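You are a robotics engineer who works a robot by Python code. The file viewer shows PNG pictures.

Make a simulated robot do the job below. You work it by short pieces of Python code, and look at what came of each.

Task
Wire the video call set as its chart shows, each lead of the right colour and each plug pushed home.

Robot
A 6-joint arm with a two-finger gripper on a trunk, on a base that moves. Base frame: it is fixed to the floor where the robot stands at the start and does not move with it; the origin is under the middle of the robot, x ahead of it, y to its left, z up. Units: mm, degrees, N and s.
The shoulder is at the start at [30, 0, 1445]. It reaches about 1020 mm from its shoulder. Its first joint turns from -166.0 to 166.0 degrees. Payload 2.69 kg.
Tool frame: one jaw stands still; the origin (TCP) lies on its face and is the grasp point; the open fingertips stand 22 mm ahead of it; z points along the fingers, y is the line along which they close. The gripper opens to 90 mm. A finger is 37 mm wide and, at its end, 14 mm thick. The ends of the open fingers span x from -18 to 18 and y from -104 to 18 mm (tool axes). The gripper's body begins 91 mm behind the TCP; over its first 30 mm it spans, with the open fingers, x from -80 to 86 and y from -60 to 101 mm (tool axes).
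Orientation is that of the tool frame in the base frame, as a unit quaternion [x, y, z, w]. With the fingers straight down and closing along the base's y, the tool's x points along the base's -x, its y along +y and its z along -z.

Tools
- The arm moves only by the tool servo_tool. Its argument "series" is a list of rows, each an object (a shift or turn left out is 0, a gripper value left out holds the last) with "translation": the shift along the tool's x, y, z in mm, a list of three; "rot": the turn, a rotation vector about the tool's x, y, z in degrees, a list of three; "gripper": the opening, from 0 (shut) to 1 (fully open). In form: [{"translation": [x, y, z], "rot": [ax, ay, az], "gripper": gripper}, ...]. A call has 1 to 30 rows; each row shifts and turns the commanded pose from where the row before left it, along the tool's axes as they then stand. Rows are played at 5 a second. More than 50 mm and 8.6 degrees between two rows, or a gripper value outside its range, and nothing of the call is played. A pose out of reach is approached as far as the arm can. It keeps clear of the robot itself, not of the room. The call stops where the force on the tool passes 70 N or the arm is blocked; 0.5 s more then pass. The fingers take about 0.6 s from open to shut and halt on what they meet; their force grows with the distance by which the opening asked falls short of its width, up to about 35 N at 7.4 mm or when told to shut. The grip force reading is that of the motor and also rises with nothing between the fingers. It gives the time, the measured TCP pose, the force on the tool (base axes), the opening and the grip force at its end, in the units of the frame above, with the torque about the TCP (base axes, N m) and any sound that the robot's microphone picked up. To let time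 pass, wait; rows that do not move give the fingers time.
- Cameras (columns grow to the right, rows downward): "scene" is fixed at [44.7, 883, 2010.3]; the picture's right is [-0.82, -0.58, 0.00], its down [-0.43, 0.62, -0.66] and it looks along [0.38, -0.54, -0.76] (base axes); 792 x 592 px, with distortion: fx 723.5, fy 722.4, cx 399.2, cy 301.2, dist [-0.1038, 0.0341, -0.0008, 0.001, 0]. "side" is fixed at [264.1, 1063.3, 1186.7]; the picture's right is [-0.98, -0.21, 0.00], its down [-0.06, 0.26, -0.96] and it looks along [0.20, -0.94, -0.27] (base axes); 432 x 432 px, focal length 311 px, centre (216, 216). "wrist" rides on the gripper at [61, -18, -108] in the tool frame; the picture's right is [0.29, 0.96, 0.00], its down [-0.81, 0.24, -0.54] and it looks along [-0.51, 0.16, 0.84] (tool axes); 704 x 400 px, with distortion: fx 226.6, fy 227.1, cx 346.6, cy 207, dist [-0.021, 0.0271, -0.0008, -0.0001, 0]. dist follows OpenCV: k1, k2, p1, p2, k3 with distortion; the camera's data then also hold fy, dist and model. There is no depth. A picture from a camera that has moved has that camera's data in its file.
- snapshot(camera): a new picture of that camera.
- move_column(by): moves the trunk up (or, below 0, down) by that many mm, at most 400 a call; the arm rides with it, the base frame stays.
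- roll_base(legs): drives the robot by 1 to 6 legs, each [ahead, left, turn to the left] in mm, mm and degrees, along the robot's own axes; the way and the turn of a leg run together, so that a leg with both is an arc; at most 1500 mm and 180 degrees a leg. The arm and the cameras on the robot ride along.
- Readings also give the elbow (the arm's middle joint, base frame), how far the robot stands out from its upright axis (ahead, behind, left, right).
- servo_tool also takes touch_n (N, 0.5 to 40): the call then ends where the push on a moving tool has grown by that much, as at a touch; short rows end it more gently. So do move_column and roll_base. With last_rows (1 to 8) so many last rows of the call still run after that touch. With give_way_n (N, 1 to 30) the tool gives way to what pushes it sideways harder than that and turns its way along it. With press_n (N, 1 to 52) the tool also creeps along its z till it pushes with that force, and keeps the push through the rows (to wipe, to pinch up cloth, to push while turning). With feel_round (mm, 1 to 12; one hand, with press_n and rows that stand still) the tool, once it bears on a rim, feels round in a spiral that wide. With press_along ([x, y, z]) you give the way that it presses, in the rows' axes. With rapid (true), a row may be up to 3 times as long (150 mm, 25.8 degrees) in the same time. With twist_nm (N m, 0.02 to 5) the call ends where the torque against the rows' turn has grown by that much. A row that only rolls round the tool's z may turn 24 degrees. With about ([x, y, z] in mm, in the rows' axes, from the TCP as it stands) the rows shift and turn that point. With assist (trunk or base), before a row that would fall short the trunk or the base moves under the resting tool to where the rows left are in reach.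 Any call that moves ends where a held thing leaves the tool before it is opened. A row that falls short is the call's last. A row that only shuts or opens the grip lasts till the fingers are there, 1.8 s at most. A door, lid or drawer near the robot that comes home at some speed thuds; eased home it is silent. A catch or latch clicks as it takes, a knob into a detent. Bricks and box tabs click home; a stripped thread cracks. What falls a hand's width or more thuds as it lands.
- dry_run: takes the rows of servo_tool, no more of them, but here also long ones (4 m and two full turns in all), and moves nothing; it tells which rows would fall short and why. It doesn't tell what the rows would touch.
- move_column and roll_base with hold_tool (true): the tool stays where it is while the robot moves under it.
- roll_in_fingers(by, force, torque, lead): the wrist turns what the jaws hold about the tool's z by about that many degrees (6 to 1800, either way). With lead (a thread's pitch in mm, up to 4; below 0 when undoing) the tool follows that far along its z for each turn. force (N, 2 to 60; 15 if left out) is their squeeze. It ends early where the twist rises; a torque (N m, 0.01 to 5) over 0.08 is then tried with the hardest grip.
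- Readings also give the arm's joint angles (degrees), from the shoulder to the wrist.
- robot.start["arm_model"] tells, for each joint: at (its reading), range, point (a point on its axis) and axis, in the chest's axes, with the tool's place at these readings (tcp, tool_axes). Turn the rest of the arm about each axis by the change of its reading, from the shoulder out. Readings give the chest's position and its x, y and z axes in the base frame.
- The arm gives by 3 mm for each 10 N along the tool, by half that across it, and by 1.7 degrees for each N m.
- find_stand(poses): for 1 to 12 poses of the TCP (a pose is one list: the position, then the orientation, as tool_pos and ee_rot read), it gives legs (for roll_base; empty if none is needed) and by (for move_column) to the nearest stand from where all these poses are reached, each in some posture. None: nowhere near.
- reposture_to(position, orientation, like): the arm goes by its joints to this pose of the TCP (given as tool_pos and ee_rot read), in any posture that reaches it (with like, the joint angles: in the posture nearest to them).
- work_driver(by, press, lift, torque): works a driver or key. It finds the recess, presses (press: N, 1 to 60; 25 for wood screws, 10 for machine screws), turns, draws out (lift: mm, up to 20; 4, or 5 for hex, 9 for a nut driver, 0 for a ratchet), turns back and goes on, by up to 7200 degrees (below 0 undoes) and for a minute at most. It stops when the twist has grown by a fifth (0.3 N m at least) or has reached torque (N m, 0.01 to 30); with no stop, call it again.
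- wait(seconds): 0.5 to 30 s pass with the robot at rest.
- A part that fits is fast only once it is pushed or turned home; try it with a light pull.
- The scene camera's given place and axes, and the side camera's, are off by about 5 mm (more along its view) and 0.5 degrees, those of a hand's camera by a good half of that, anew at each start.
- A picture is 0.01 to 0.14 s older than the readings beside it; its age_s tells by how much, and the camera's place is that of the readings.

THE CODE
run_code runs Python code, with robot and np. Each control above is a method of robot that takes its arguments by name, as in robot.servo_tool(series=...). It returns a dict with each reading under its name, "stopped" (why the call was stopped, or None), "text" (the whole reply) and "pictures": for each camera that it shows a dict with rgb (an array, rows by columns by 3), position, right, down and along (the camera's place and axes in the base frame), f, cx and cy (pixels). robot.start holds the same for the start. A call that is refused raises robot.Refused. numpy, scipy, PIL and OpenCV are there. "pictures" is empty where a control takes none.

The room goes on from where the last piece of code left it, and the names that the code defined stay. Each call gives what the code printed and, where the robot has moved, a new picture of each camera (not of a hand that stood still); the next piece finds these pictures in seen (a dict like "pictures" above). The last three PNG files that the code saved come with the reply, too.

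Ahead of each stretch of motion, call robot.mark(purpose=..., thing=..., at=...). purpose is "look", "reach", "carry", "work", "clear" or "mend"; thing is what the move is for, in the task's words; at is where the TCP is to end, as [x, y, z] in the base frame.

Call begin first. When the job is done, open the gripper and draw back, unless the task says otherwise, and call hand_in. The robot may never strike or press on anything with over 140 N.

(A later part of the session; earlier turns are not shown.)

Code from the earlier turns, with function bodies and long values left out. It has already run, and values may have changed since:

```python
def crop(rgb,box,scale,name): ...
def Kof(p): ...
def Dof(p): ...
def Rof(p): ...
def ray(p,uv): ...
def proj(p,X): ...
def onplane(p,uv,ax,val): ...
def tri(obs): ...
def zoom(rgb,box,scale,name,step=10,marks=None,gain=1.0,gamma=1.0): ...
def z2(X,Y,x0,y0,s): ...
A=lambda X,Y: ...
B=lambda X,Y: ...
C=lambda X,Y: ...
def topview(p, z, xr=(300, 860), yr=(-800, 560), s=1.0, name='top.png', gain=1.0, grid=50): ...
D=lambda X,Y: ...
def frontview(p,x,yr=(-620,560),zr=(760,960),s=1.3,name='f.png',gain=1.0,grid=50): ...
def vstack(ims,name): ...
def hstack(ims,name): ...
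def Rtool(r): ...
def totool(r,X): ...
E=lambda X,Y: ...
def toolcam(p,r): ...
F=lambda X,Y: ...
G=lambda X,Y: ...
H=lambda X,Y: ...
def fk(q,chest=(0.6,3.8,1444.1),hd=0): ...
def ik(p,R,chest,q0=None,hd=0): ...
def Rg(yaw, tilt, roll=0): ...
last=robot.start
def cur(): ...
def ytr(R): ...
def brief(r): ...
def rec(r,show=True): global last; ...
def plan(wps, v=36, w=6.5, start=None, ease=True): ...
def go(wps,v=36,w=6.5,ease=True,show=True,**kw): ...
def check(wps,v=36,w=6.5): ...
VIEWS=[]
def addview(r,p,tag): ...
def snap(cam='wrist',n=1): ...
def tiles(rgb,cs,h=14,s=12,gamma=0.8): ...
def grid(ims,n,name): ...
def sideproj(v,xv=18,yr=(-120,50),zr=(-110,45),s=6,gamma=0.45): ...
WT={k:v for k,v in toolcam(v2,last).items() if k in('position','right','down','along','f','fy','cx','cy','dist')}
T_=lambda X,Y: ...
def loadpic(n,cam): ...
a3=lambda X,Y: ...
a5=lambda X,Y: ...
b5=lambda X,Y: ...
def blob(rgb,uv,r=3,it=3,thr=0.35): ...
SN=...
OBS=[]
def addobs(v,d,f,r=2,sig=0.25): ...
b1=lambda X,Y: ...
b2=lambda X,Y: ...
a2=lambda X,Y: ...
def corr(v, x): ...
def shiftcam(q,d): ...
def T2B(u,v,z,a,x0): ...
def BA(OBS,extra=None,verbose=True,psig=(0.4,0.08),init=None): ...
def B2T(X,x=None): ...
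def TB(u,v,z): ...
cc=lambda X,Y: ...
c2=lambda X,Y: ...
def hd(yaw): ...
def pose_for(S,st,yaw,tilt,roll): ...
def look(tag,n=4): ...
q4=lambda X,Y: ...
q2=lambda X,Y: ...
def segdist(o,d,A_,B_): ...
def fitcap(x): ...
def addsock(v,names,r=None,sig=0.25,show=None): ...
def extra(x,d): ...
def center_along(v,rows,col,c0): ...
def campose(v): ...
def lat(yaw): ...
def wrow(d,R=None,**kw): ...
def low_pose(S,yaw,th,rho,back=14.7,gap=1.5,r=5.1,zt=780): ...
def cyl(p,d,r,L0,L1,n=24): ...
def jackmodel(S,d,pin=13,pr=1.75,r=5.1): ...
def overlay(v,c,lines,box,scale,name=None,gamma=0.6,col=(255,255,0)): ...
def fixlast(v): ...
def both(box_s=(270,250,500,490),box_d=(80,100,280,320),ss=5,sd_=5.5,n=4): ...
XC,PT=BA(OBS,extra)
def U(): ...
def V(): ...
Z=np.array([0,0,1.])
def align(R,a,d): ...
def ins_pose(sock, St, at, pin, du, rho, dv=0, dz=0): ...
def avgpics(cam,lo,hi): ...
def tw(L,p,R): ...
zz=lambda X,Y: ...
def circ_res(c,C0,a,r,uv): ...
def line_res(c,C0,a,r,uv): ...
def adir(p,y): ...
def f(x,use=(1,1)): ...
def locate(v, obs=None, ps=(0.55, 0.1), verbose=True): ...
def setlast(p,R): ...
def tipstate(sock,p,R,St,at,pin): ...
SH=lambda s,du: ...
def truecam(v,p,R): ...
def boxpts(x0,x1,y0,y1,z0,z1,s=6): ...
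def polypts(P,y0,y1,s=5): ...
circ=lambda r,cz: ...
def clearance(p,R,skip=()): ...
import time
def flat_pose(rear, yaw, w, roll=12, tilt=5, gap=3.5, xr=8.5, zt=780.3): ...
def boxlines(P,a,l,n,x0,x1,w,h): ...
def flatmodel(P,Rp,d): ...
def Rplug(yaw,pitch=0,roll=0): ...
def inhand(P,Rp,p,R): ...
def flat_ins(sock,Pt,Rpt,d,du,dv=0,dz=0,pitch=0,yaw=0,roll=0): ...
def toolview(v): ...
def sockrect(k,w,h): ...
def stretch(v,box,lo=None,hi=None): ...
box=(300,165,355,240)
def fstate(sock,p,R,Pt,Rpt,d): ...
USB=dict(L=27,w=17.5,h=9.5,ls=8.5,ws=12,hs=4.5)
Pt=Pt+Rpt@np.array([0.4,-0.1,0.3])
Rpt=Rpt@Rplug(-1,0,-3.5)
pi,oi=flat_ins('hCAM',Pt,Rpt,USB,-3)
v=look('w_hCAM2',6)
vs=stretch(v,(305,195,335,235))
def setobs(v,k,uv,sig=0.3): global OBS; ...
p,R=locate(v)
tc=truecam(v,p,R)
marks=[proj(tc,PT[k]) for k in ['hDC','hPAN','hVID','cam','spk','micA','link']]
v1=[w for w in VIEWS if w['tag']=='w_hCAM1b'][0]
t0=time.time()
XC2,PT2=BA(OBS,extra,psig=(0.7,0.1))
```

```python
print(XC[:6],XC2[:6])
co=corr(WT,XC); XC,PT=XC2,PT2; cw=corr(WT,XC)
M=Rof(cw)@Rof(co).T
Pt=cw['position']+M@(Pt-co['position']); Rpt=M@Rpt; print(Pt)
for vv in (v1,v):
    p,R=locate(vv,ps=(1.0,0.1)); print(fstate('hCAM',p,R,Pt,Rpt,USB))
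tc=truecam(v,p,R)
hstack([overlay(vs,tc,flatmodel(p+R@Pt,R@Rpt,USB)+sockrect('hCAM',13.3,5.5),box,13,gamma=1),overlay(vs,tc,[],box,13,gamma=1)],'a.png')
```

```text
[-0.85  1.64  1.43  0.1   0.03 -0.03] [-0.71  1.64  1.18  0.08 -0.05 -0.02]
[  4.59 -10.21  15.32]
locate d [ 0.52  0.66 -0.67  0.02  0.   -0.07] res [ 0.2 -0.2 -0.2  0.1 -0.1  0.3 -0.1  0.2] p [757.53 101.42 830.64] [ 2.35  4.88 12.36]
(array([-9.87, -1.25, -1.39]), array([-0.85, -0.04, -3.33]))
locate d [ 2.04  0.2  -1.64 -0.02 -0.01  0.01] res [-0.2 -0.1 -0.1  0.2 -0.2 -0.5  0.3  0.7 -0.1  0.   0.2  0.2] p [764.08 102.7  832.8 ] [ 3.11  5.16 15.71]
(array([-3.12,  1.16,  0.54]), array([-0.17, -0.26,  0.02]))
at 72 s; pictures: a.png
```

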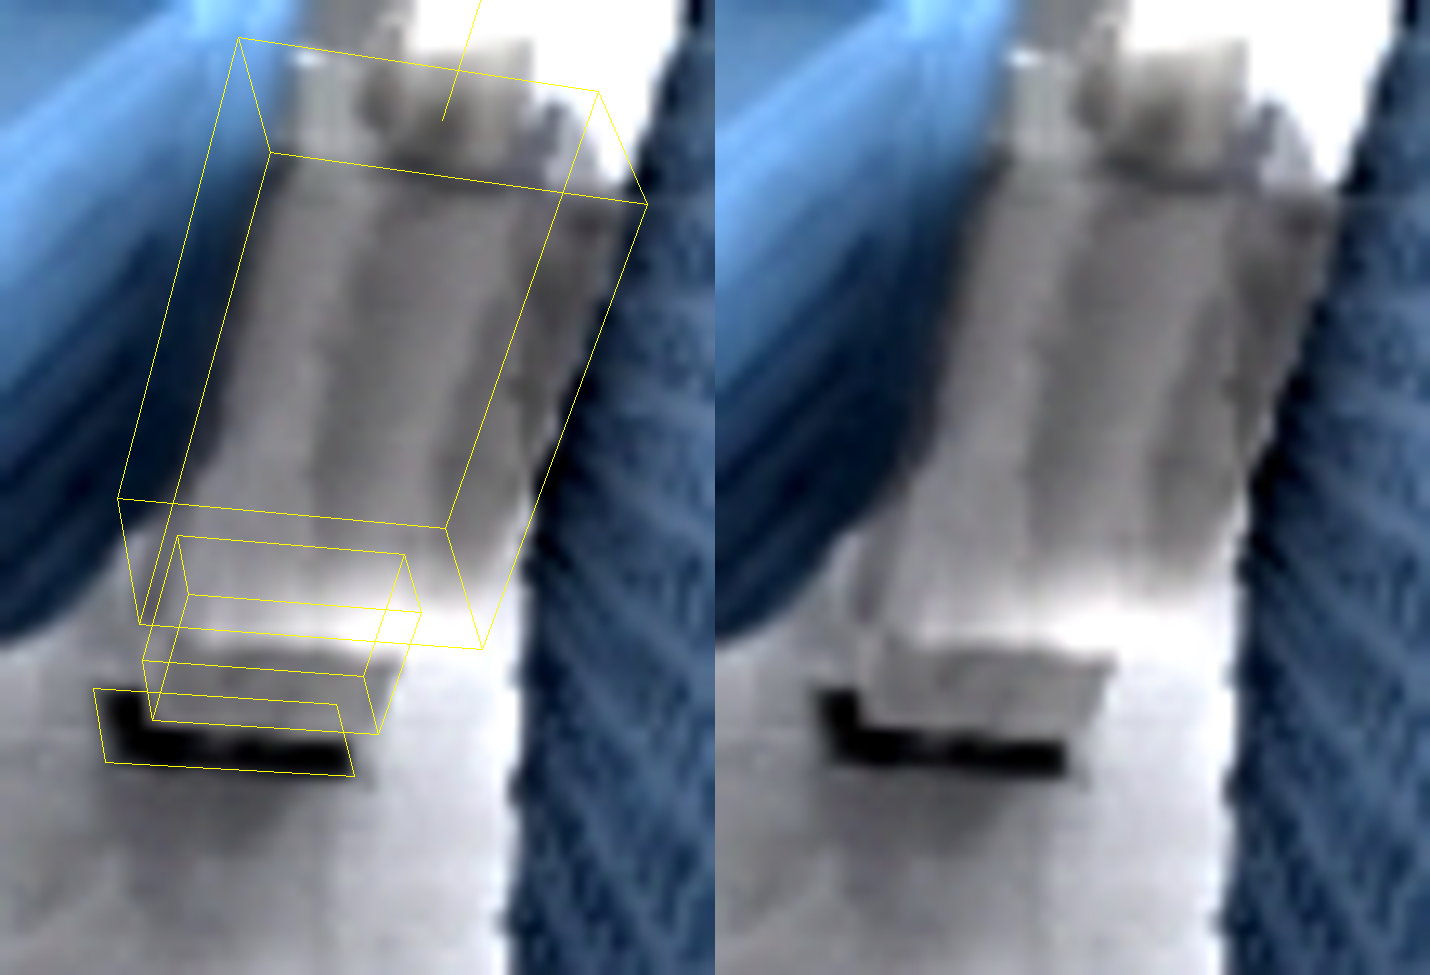

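```python
setlast(p,R)
r=rec(robot.servo_tool(series=[wrow(1.0*U()-1.3*V()-0.5*Z,R)]))
r=rec(robot.servo_tool(series=[{}]*10,press_n=14,feel_round=2.5,press_along=(R.T@U()).tolist()))
v=look('w_hCAM3',4)
ms=addsock(v,['cam','spk','micA']); 
zoom(v['rgb'],(280,140,380,260),8,'a.png',gamma=0.7)
p,R=locate(v,ps=(1.0,0.1)); print(fstate('hCAM',p,R,Pt,Rpt,USB))
```

```text
t 72.8 pos [766.1, 101.7, 832.7] ytr [ 3.12  5.06 15.62] F [1.4, 0.1, -0.7] T [0.01, -0.01, 0.0] w 16.1 ff 34.2 stop None
   q [7.7, 54.1, 0.0, 85.1, 25.2, 41.2, -29.2]
   > joints allow a turn about the tool's z of: [200.0, -140.0]
t 76.4 pos [775.6, 103.8, 834.0] ytr [ 1.58  2.19 15.84] F [-2.9, -1.7, 0.7] T [-0.04, 0.0, 0.05] w 16.1 ff 34.9 stop stopped in row 10: it sank and bears again, or is held from two sides; the commanded pose is now the measured one
   q [7.3, 56.3, 0.0, 79.9, 22.4, 46.0, -24.5]
   > mean force: [-7.14, -0.1, 0.36]
   > joints allow a turn about the tool's z of: [190.0, -140.0]
   > the tool went since the first touch: [7.5, 1.0, 1.1]
   > heard: snap
   > stopped in row 10: it sank and bears again, or is held from two sides; the commanded pose is now the measured one
cam [477.42 220.55] [ 0.26 -0.65]
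spk [537.45 224.46] [ 0.11 -0.55]
micA [582.24 227.4 ] [-0.16 -0.12]
locate d [ 0.43 -0.35  0.34  0.01 -0.01  0.03] res [-0.3  0.3 -0.1  0.3  0.4 -0.7] p [776.   102.98 833.34] [ 1.63  2.28 15.79]
(array([ 7.84,  0.57, -0.47]), array([-0.86,  2.51,  0.08]))
at 76 s; pictures: scene, wrist, side, a.png
```

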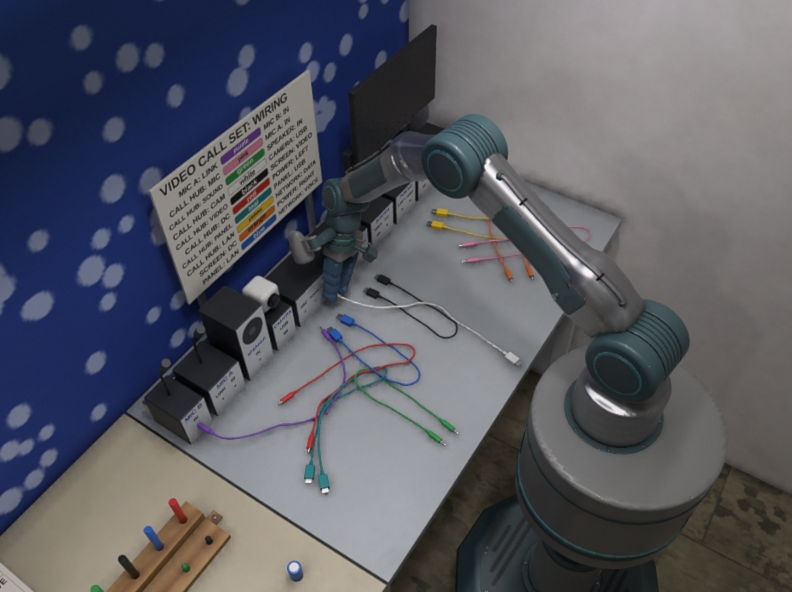

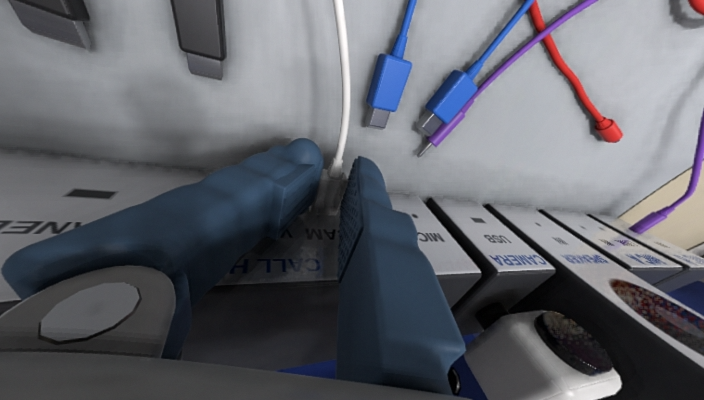

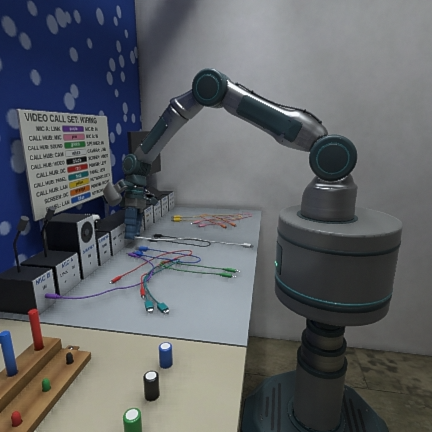

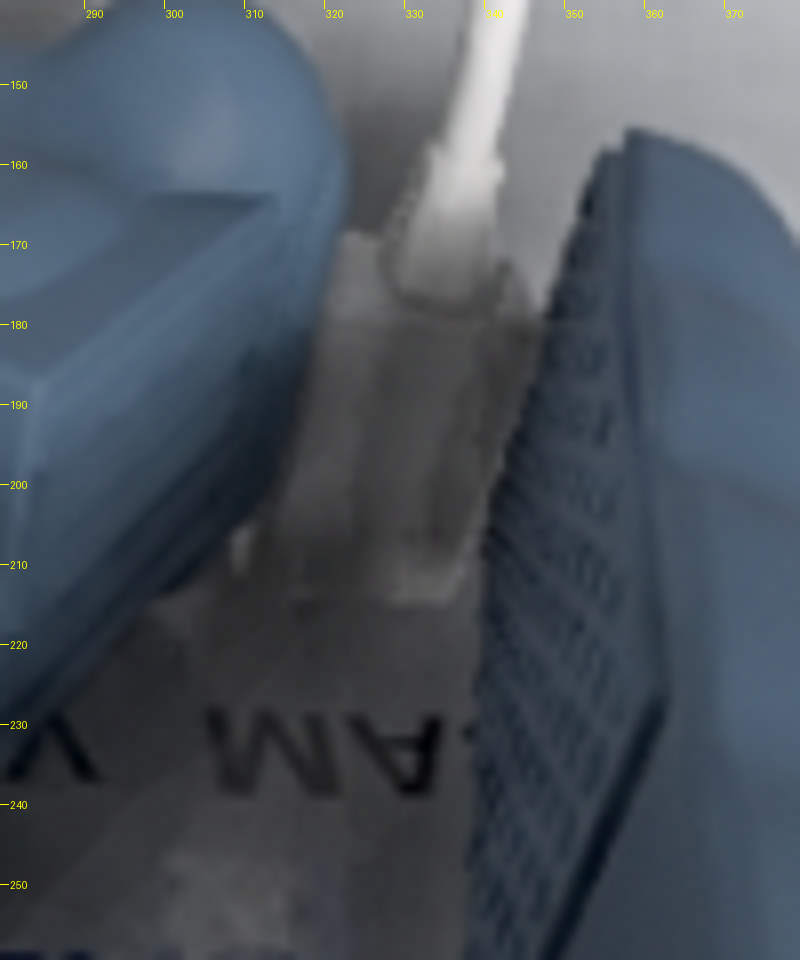

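```python
setlast(p,R)
robot.mark(purpose='work',thing='light pull on white plug in CALL HUB: CAM',at=(p-3*U()).tolist())
r=rec(robot.servo_tool(series=[wrow(-1.3*U(),R)]*4+[{},{},{}]))
v=look('w_hCAM4',4)
ms=addsock(v,['cam','spk','micA']); 
zoom(v['rgb'],(280,140,380,260),8,'a.png',gamma=0.7)
p,R=locate(v,ps=(1.0,0.1)); print(fstate('hCAM',p,R,Pt,Rpt,USB))
```

```text
t 77.9 pos [774.2, 102.5, 834.2] ytr [ 1.74  2.56 15.72] F [8.3, 1.2, -3.0] T [0.03, -0.06, 0.05] w 16.1 ff 35.2 stop None
   q [7.4, 55.7, 0.0, 81.2, 23.0, 45.0, -25.4]
   > mean force: [9.38, 0.64, -3.17]
   > joints allow a turn about the tool's z of: [190.0, -140.0]
cam [476.72 222.93] [-0.06 -1.83]
spk [536.66 226.54] [-0.06 -1.43]
micA [581.45 229.29] [-9.37  4.13]
locate d [ 1.01  0.13  0.87  0.02 -0.03 -0.02] res [ 0.   0.5 -0.  -0.3] p [774.18 102.81 833.4 ] [ 1.64  2.61 15.74]
(array([ 6.12,  0.41, -0.23]), array([-0.94,  2.19,  0.03]))
at 78 s; pictures: scene, wrist, side, a.png
```

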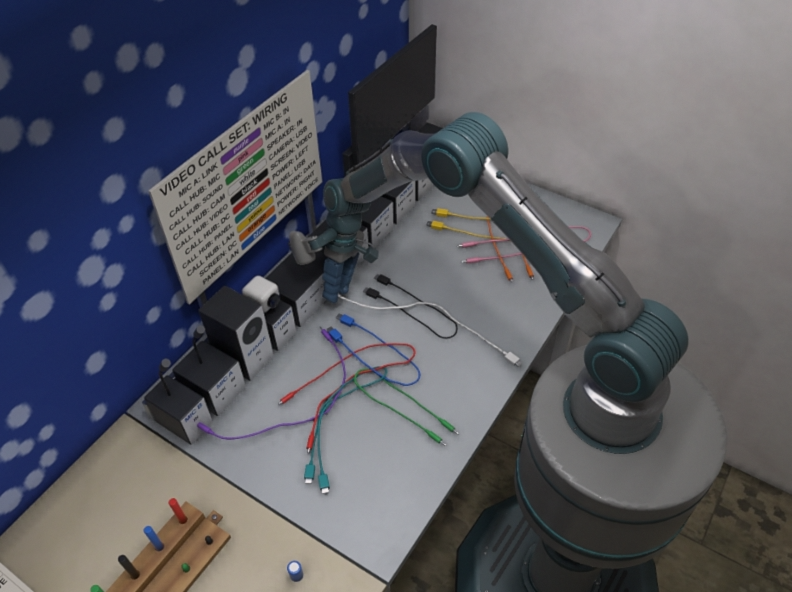

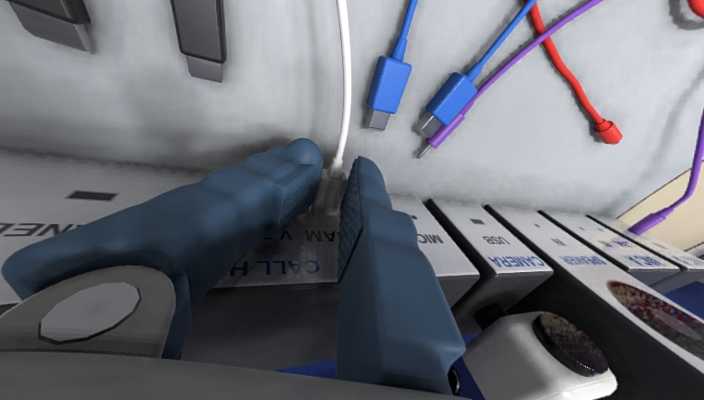

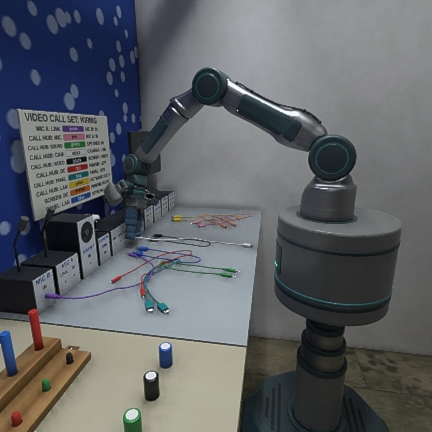

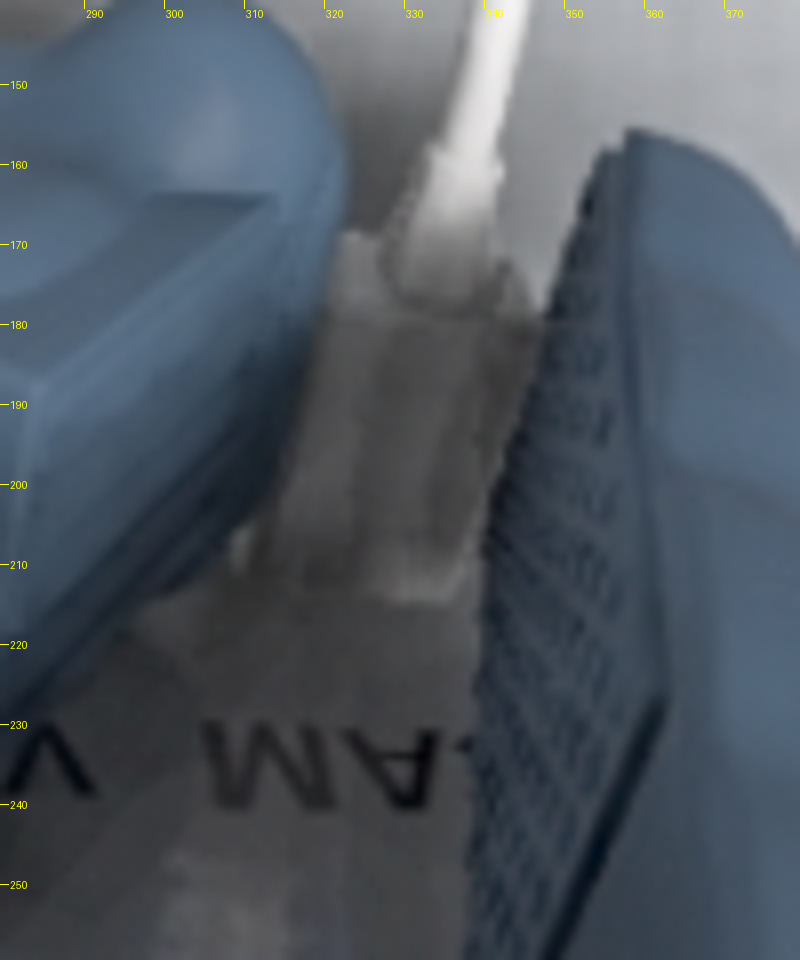

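```python
robot.mark(purpose='work',thing='press white plug home in CALL HUB: CAM',at=(p+2*U()).tolist())
r=rec(robot.servo_tool(series=[wrow(2.3*U(),R)]*3+[{},{}]))
v=look('w_hCAM5',4)
ms=addsock(v,['cam','spk']); 
zoom(v['rgb'],(280,140,380,260),8,'a.png',gamma=0.7)
p,R=locate(v,ps=(1.0,0.1)); print(fstate('hCAM',p,R,Pt,Rpt,USB))
topview(truecam(v,p,R),791,xr=(670,770),yr=(-50,60),s=9,name='b.png',grid=10,gain=1.3)
```

```text
t 79.0 pos [774.3, 102.5, 834.5] ytr [ 1.53  1.83 15.96] F [-8.4, -1.4, 2.2] T [-0.04, 0.09, -0.02] w 16.1 ff 34.8 stop None
   q [7.3, 56.5, 0.0, 79.6, 22.3, 46.5, -24.3]
   > mean force: [-8.65, -0.14, 1.66]
   > joints allow a turn about the tool's z of: [190.0, -140.0]
cam [476.89 220.91] [-0.4   0.08]
spk [536.56 224.69] [-0.29  0.1 ]
locate d [-0.15  0.24  0.07 -0.    0.    0.01] res [ 0.2  0.  -0.1 -0.1] p [774.47 102.53 833.92] [ 1.47  1.86 15.81]
(array([ 6.15,  0.17, -0.11]), array([-0.91,  2.92,  0.1 ]))
at 79 s; pictures: scene, wrist, side, a.png, b.png
```

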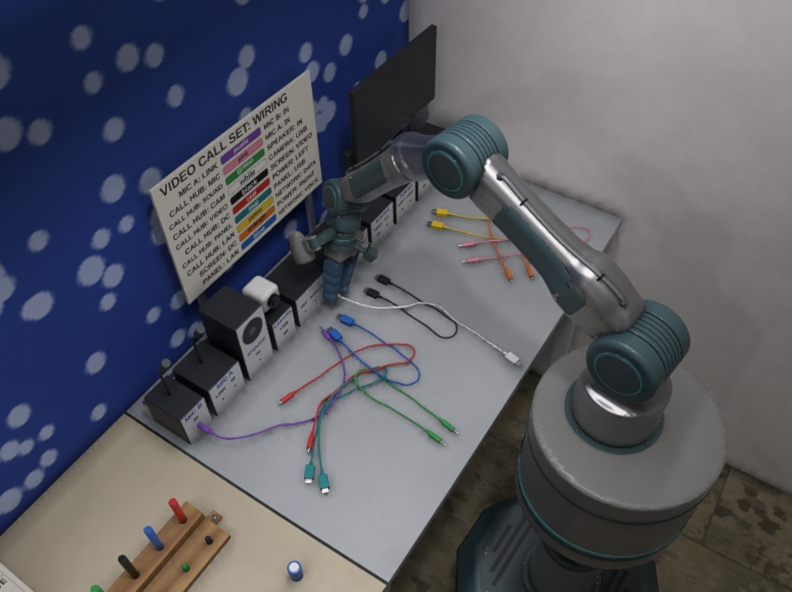

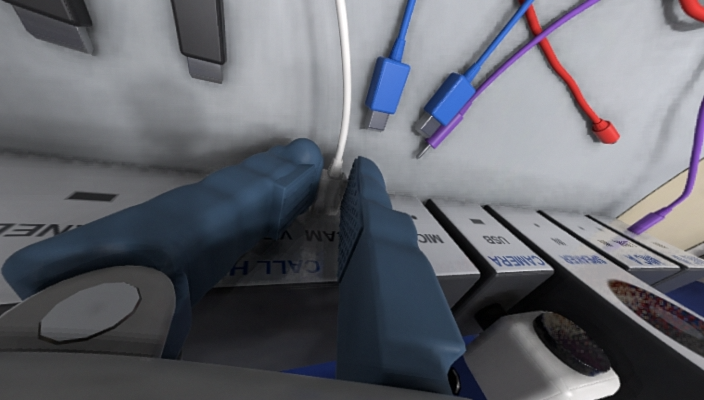

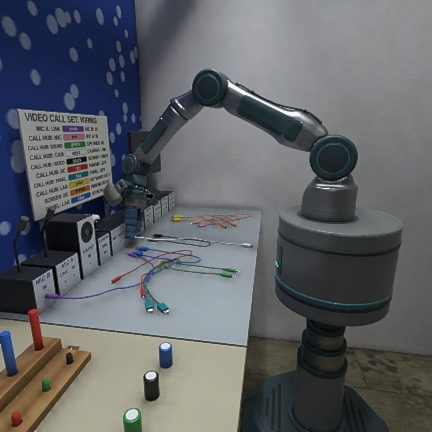

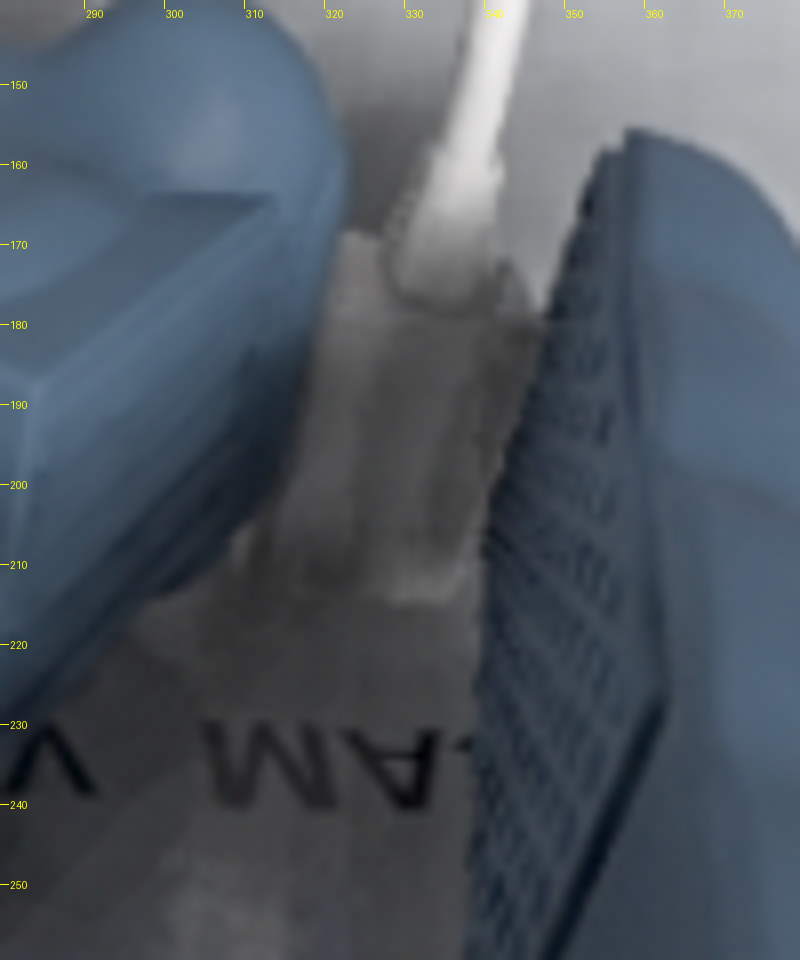

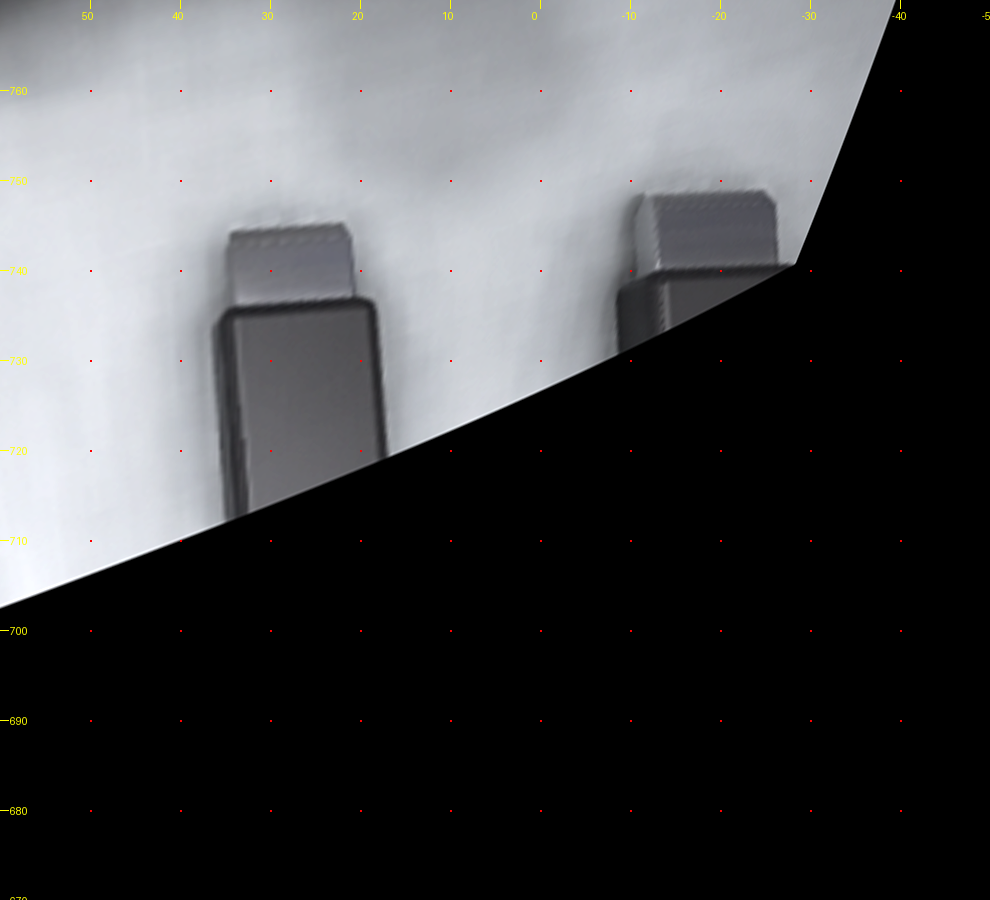

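```python
r=rec(robot.servo_tool(series=[wrow(1.7*U(),R)]*3+[{},{}]))
v=look('w_hCAM6',4)
ms=addsock(v,['cam','spk']); 
zoom(v['rgb'],(280,140,380,260),8,'a.png',gamma=0.7)
p,R=locate(v,ps=(1.0,0.1)); print(fstate('hCAM',p,R,Pt,Rpt,USB))
```

```text
t 80.1 pos [777.2, 103.8, 834.1] ytr [ 1.46  1.36 15.85] F [-20.7, -2.2, 5.5] T [0.0, 0.14, -0.05] w 16.1 ff 35.0 stop None
   q [7.2, 57.2, 0.0, 78.3, 21.7, 47.6, -23.5]
   > mean force: [-19.65, -2.02, 5.01]
   > joints allow a turn about the tool's z of: [190.0, -150.0]
cam [477.09 220.57] [ 0.36 -0.57]
spk [537.06 224.59] [ 0.21 -0.51]
locate d [ 0.41 -0.22  0.19  0.01 -0.01 -0.01] res [-0.2  0.1  0.2  0. ] p [776.26 103.13 833.85] [ 1.41  1.35 15.74]
(array([ 7.81,  0.71, -0.44]), array([-0.83,  3.4 ,  0.03]))
at 80 s; pictures: scene, wrist, side, a.png
```

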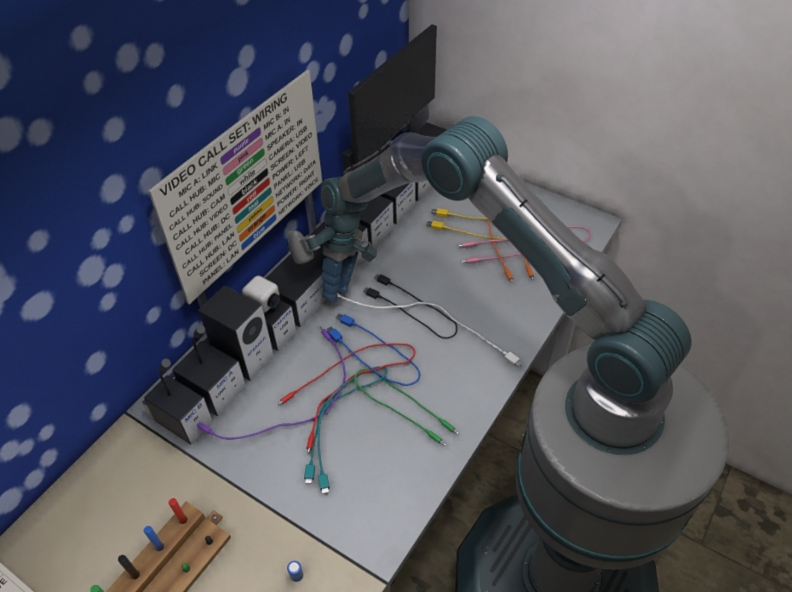

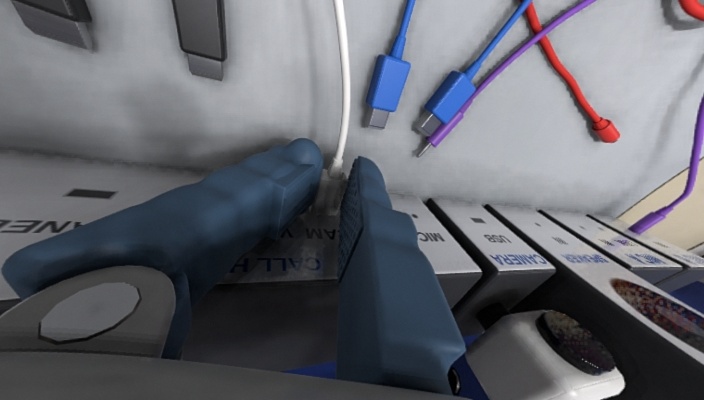

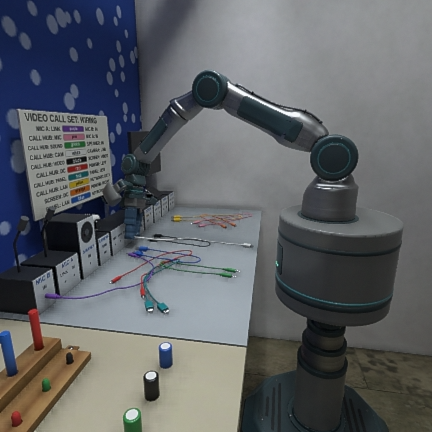

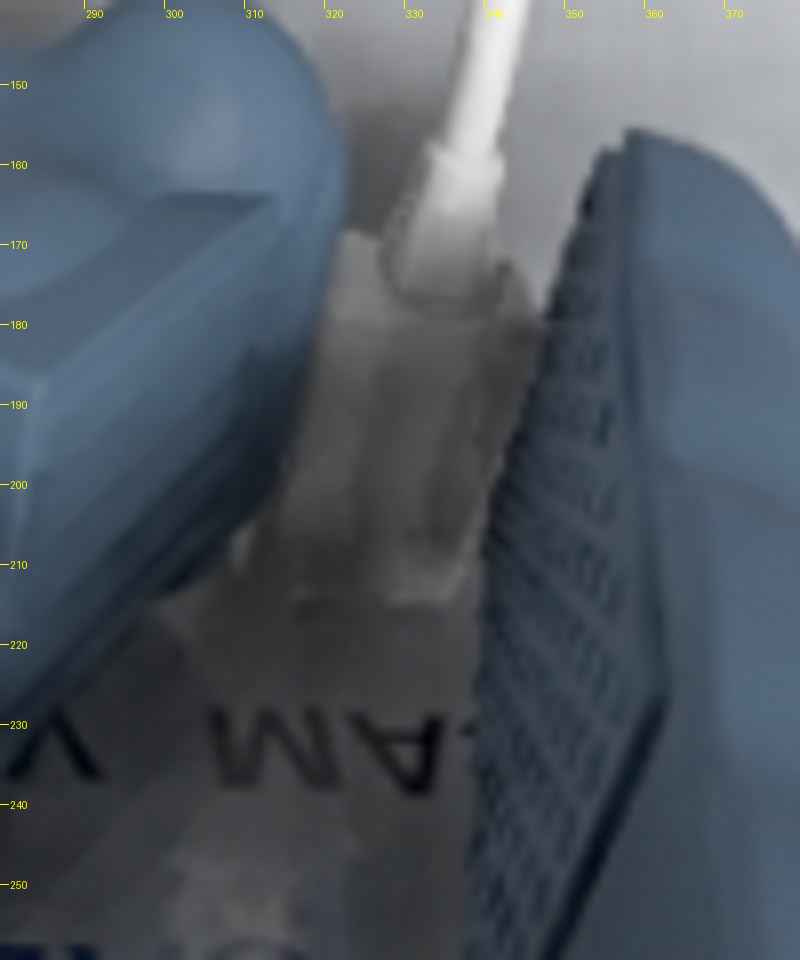

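```python
pH,RH=p,R
p1,R1=locate(v1,ps=(1.0,0.1),verbose=False); tc1=truecam(v1,p1,R1)
HD=dict(L=28,w=18,h=10,ls=11,ws=14,hs=4.5)
topview(tc1,790,xr=(680,760),yr=(-45,50),s=11,name='b.png',grid=10,gain=1.5)
Pb=np.array([708,25.5,785.3])
overlay(v1,tc1,flatmodel(Pb,Rplug(3),HD),(165,0,255,125),8,'a.png',gamma=0.6)
```

```text
at 80 s; pictures: b.png, a.png
```

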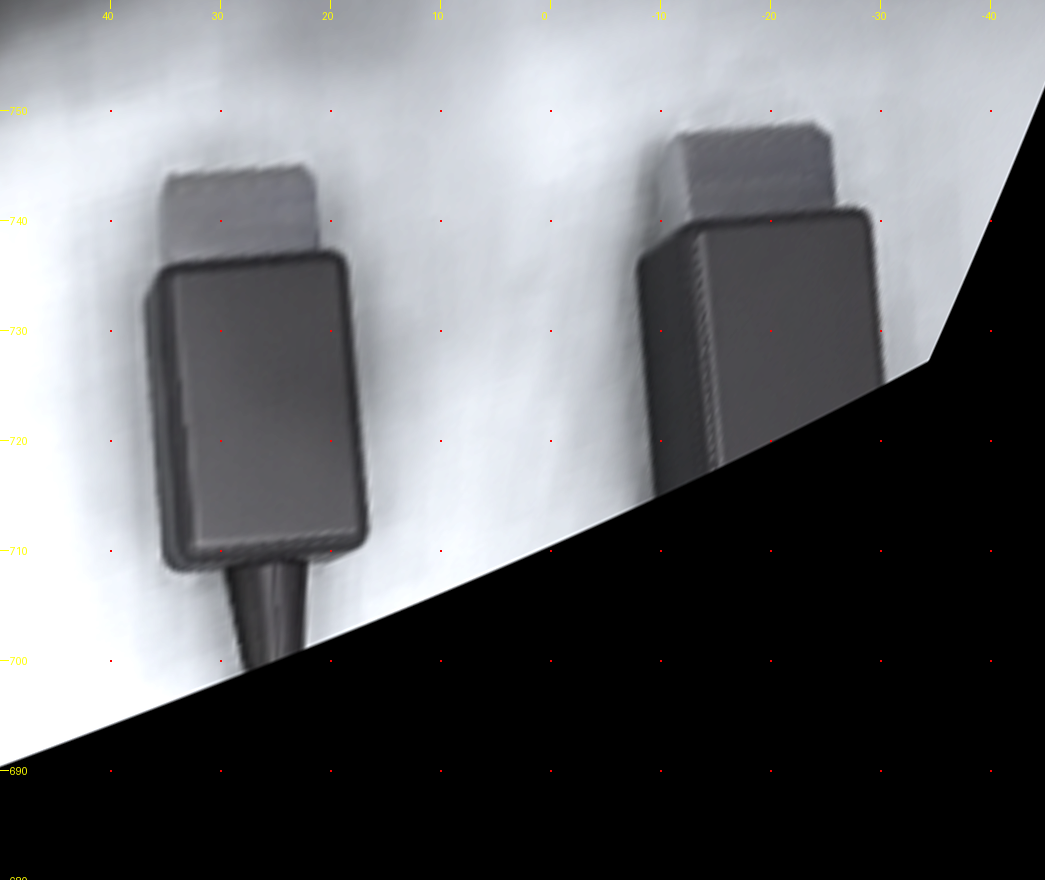

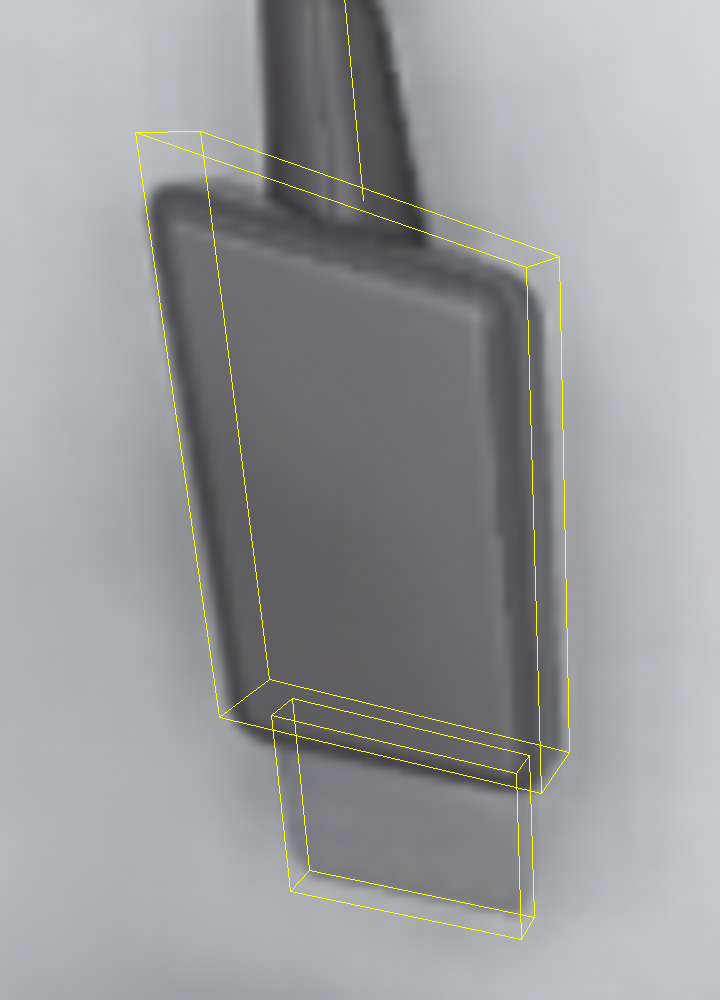

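```python
HD=dict(L=27.3,w=17.3,h=10,ls=9.5,ws=13.5,hs=4.5)
setlast(pH,RH)
robot.mark(purpose='clear',thing='white plug in CALL HUB: CAM',at=(pH+[-10,0,30]).tolist())
r=rec(robot.servo_tool(series=[wrow(-4*U(),RH),wrow(-3.8*U(),RH),{'gripper':25/90}]))
pg,Rr=flat_pose([709.3,25.2],4,17.3,roll=12,gap=4.3,xr=6); print(pg)
p,R=cur()
robot.mark(purpose='reach',thing='black lead plug',at=pg.tolist())
r=go([(p+[-2,1,20],None),(p+[-30,-25,26],(3,4,13)),(pg+[0,0,30],(4,5,12)),(pg+[0,0,15],(4,5,12))],v=22)
v=look('w_black2',4)
overlay(v,corr(v,XC),flatmodel(np.array([709.3,25.2,785.3]),Rplug(4),HD),(280,125,380,225),9,'a.png',gamma=0.6)
zoom(v['rgb'],(340,200,520,330),6,'b.png',gamma=0.7)
```

```text
t 81.7 pos [775.2, 102.3, 833.4] ytr [ 1.81  2.22 15.72] F [-0.8, 1.9, 0.8] T [0.03, 0.0, 0.05] w 24.7 ff 0.0 stop None
   q [7.4, 56.3, 0.0, 80.1, 22.6, 45.9, -24.9]
   > joints allow a turn about the tool's z of: [190.0, -140.0]
[712.74  33.55 803.19]
t 84.1 pos [713.9, 33.6, 819.4] ytr [ 3.77  5.13 12.02] F [-0.8, -0.3, -0.3] T [0.01, -0.01, 0.0] w 24.7 ff 0.1 stop None
   q [13.7, 51.0, 0.0, 94.7, 23.4, 35.0, -36.2]
   > joints allow a turn about the tool's z of: [200.0, -130.0]
   rows 9 err [1.16 0.05 1.21] [-0.23  0.13  0.02]
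at 84 s; pictures: scene, wrist, side, a.png, b.png
```

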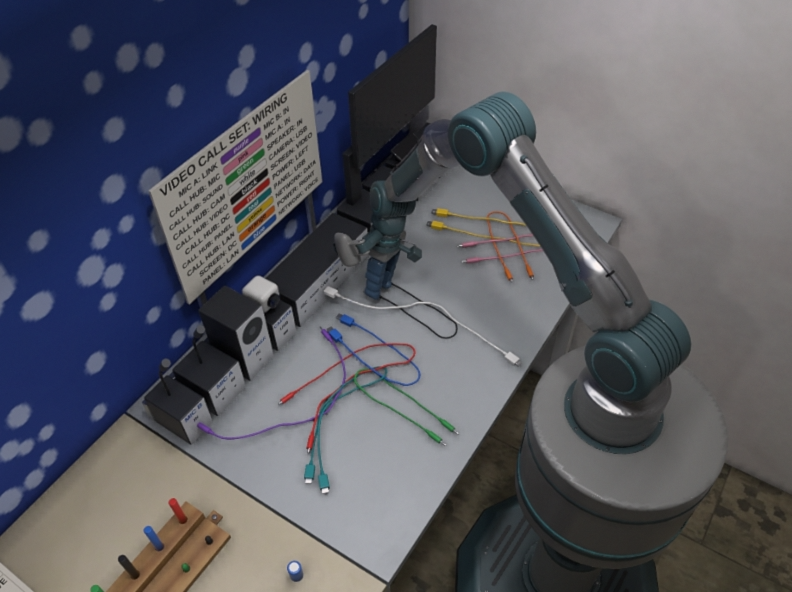

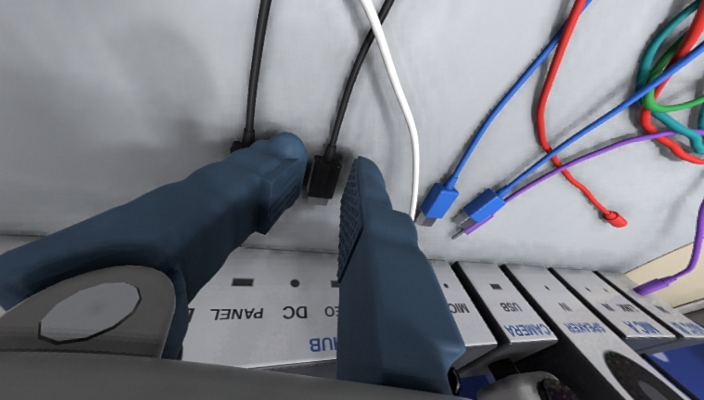

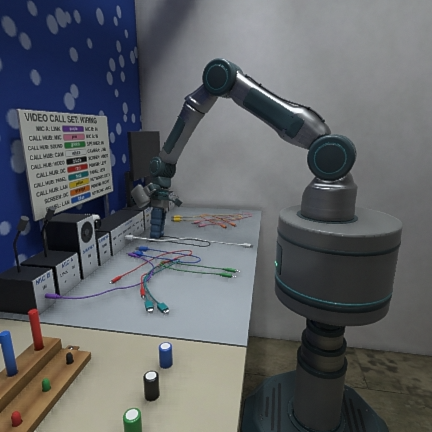

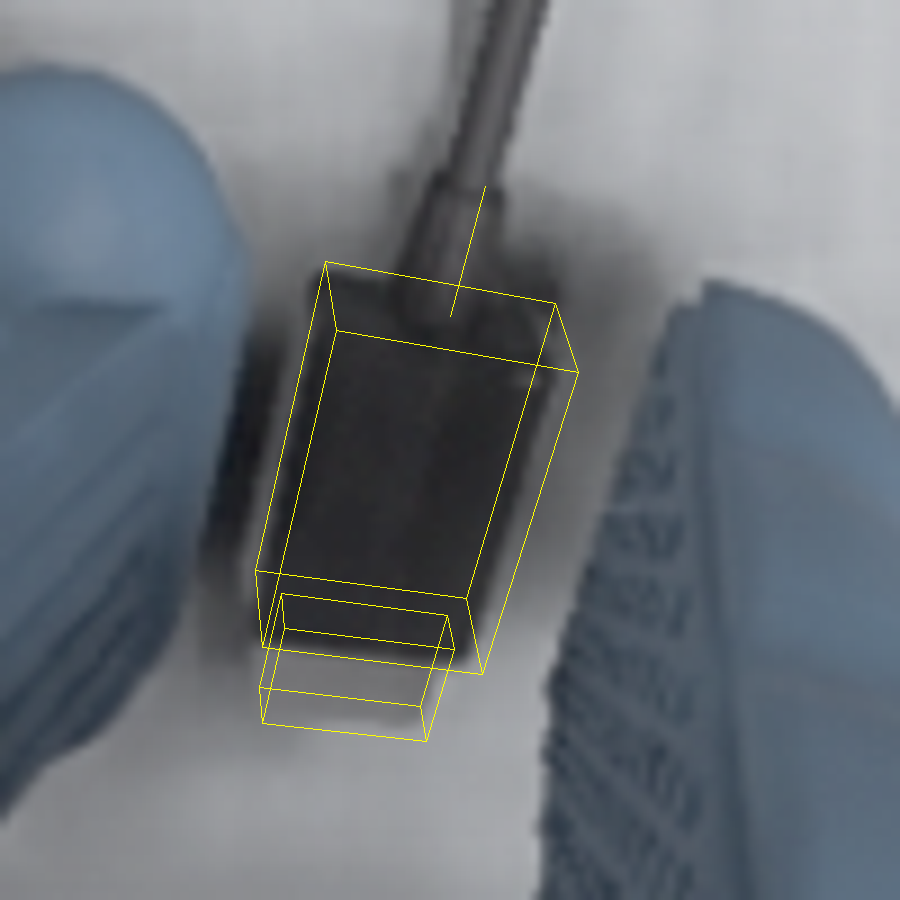

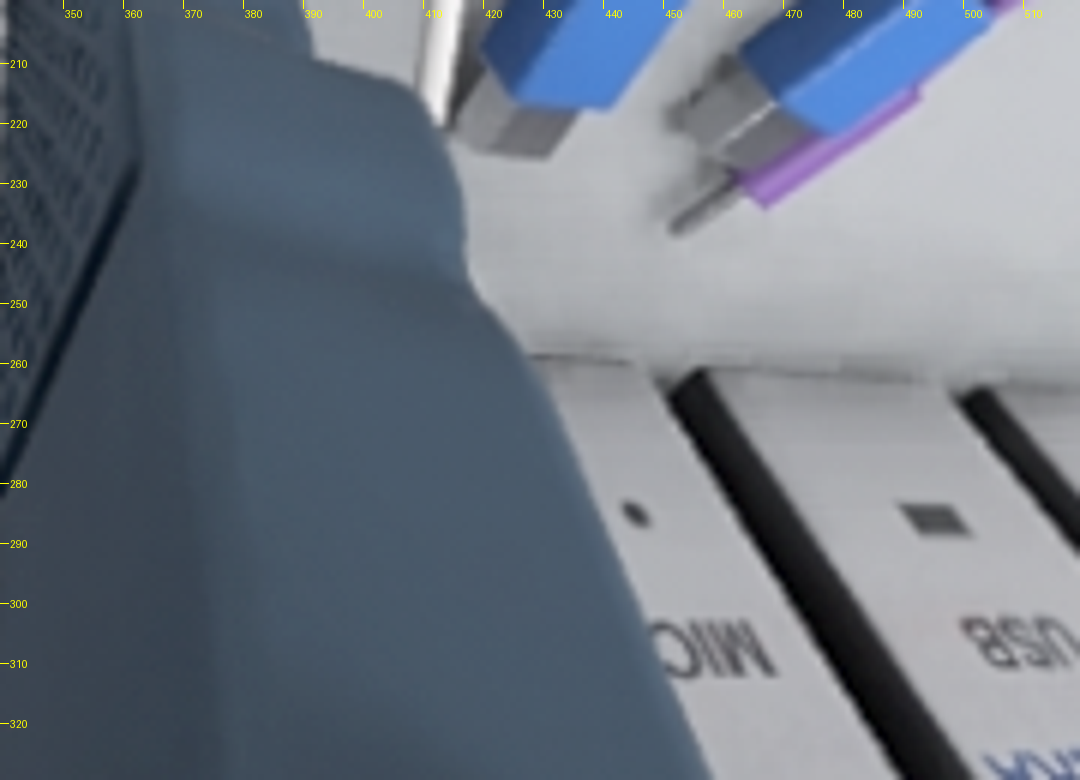

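```python
ms=addsock(v,['hPAN','hDC','hMIC','cam','spk'])
p,R=locate(v,ps=(1.0,0.1)); tc=truecam(v,p,R)
Pb=np.array([709.3,24.6,785.3])
overlay(stretch(v,(300,150,345,205)),tc,flatmodel(Pb,Rplug(4),HD),(295,140,355,215),12,'a.png',gamma=0.6)
```

```text
hPAN [243.13 281.68] [-1.04  0.26]
hDC [295.26 282.7 ] [-0.72  0.1 ]
hMIC [445.91 285.16] [-7.16  2.25]
cam [495.83 286.02] [-0.59  0.06]
spk [547.11 287.34] [-0.52  0.06]
locate d [-0.11  0.49 -0.09  0.03  0.01  0.02] res [ 0.4 -0.3 -0.4  0.3  0.2  0.  -0.  -0.1] p [712.13  33.08 819.07] [ 3.71  5.13 12.16]
at 84 s; pictures: a.png
```

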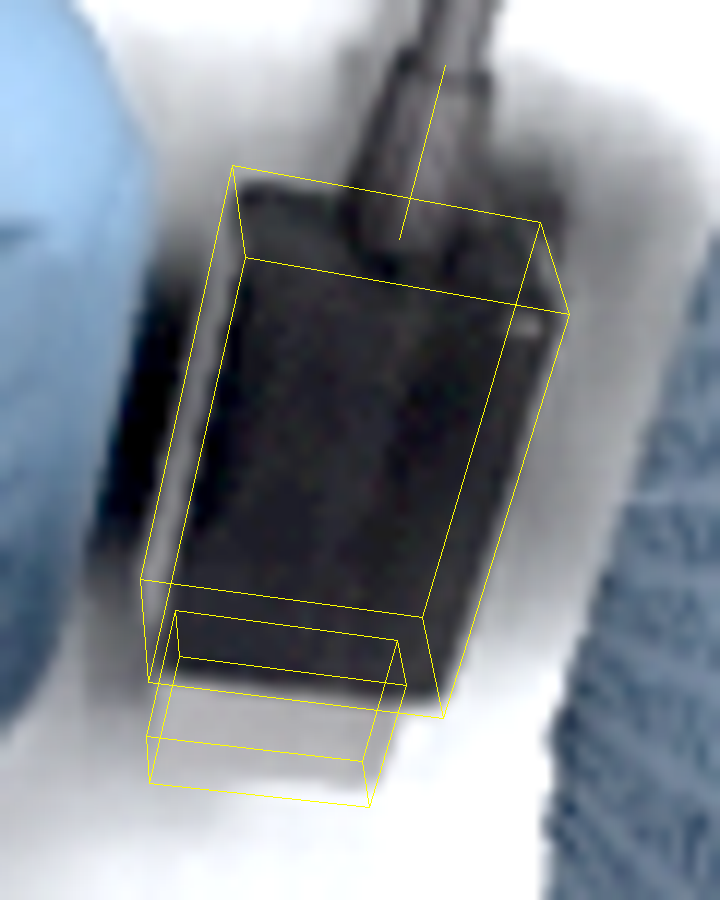

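```python
HD=dict(L=26.6,w=16.8,h=10,ls=8.5,ws=13.5,hs=4.5); Pb=np.array([709.6,24.5,785.3])
def descend(pg,o,below=3.0,tn=4):
    p,R=cur(); rows,Q=plan([(pg+[0,0,5],o)],v=4,w=2,ease=False)
    Rn=Rg(*o); n=int(np.ceil((5+below)/1.6))
    rows+= [wrow([0,0,-(5+below)/n],Rn)]*n
    return rec(robot.servo_tool(series=rows,touch_n=tn))
setlast(p,R)
pg,Rr=flat_pose(Pb,4,16.8,roll=12,gap=4.0,xr=5.5); print(pg)
r=descend(pg,(4,5,12))
if r['stopped'] and r['tool_pos'][2]<pg[2]+2.5:
    r=rec(robot.servo_tool(series=[wrow([0,0,-0.5]),{'gripper':0},{}]))
v=look('w_black2g',4)
ms=addsock(v,['hPAN','hDC','cam','spk'])
p,R=locate(v,ps=(1.0,0.1)); tc=truecam(v,p,R)
overlay(stretch(v,(310,165,345,215)),tc,flatmodel(Pb,Rplug(4),HD),(295,150,360,230),12,'a.png',gamma=0.6)
```

```text
[712.58  32.26 803.19]
t 86.3 pos [713.9, 33.3, 804.3] ytr [ 4.18  4.7  11.9 ] F [0.4, 0.1, 1.6] T [-0.03, -0.01, -0.01] w 24.7 ff 0.2 stop stopped in row 8: the force on the tool changed by as much as was asked; the commanded pose now lies on the row's line, as far along as the tool got
   q [13.6, 52.9, 0.0, 93.6, 22.9, 34.5, -36.3]
   > joints allow a turn about the tool's z of: [210.0, -130.0]
   > stopped in row 8: the force on the tool changed by as much as was asked; the commanded pose now lies on the row's line, as far along as the tool got
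t 87.1 pos [713.0, 31.7, 803.3] ytr [ 4.22  4.95 12.24] F [0.0, -0.9, 1.8] T [0.02, -0.04, -0.01] w 15.7 ff 35.7 stop None
   q [13.8, 52.9, 0.0, 93.9, 23.8, 34.2, -37.4]
   > mean force: [-0.45, -0.89, 1.23]
   > joints allow a turn about the tool's z of: [210.0, -130.0]
hPAN [239.3  304.49] [ 0.58 -1.  ]
hDC [295.85 304.13] [ 0.38 -1.  ]
cam [506.36 302.52] [-0.6  -0.98]
spk [559.17 302.95] [-1.02 -0.93]
locate d [-0.11 -0.36  0.72  0.06 -0.02  0.  ] res [ 0.1 -0.1 -0.2  0.  -0.1  0.2  0.4  0. ] p [712.12  31.19 802.86] [ 4.16  4.98 12.1 ]
at 87 s; pictures: scene, wrist, side, a.png
```

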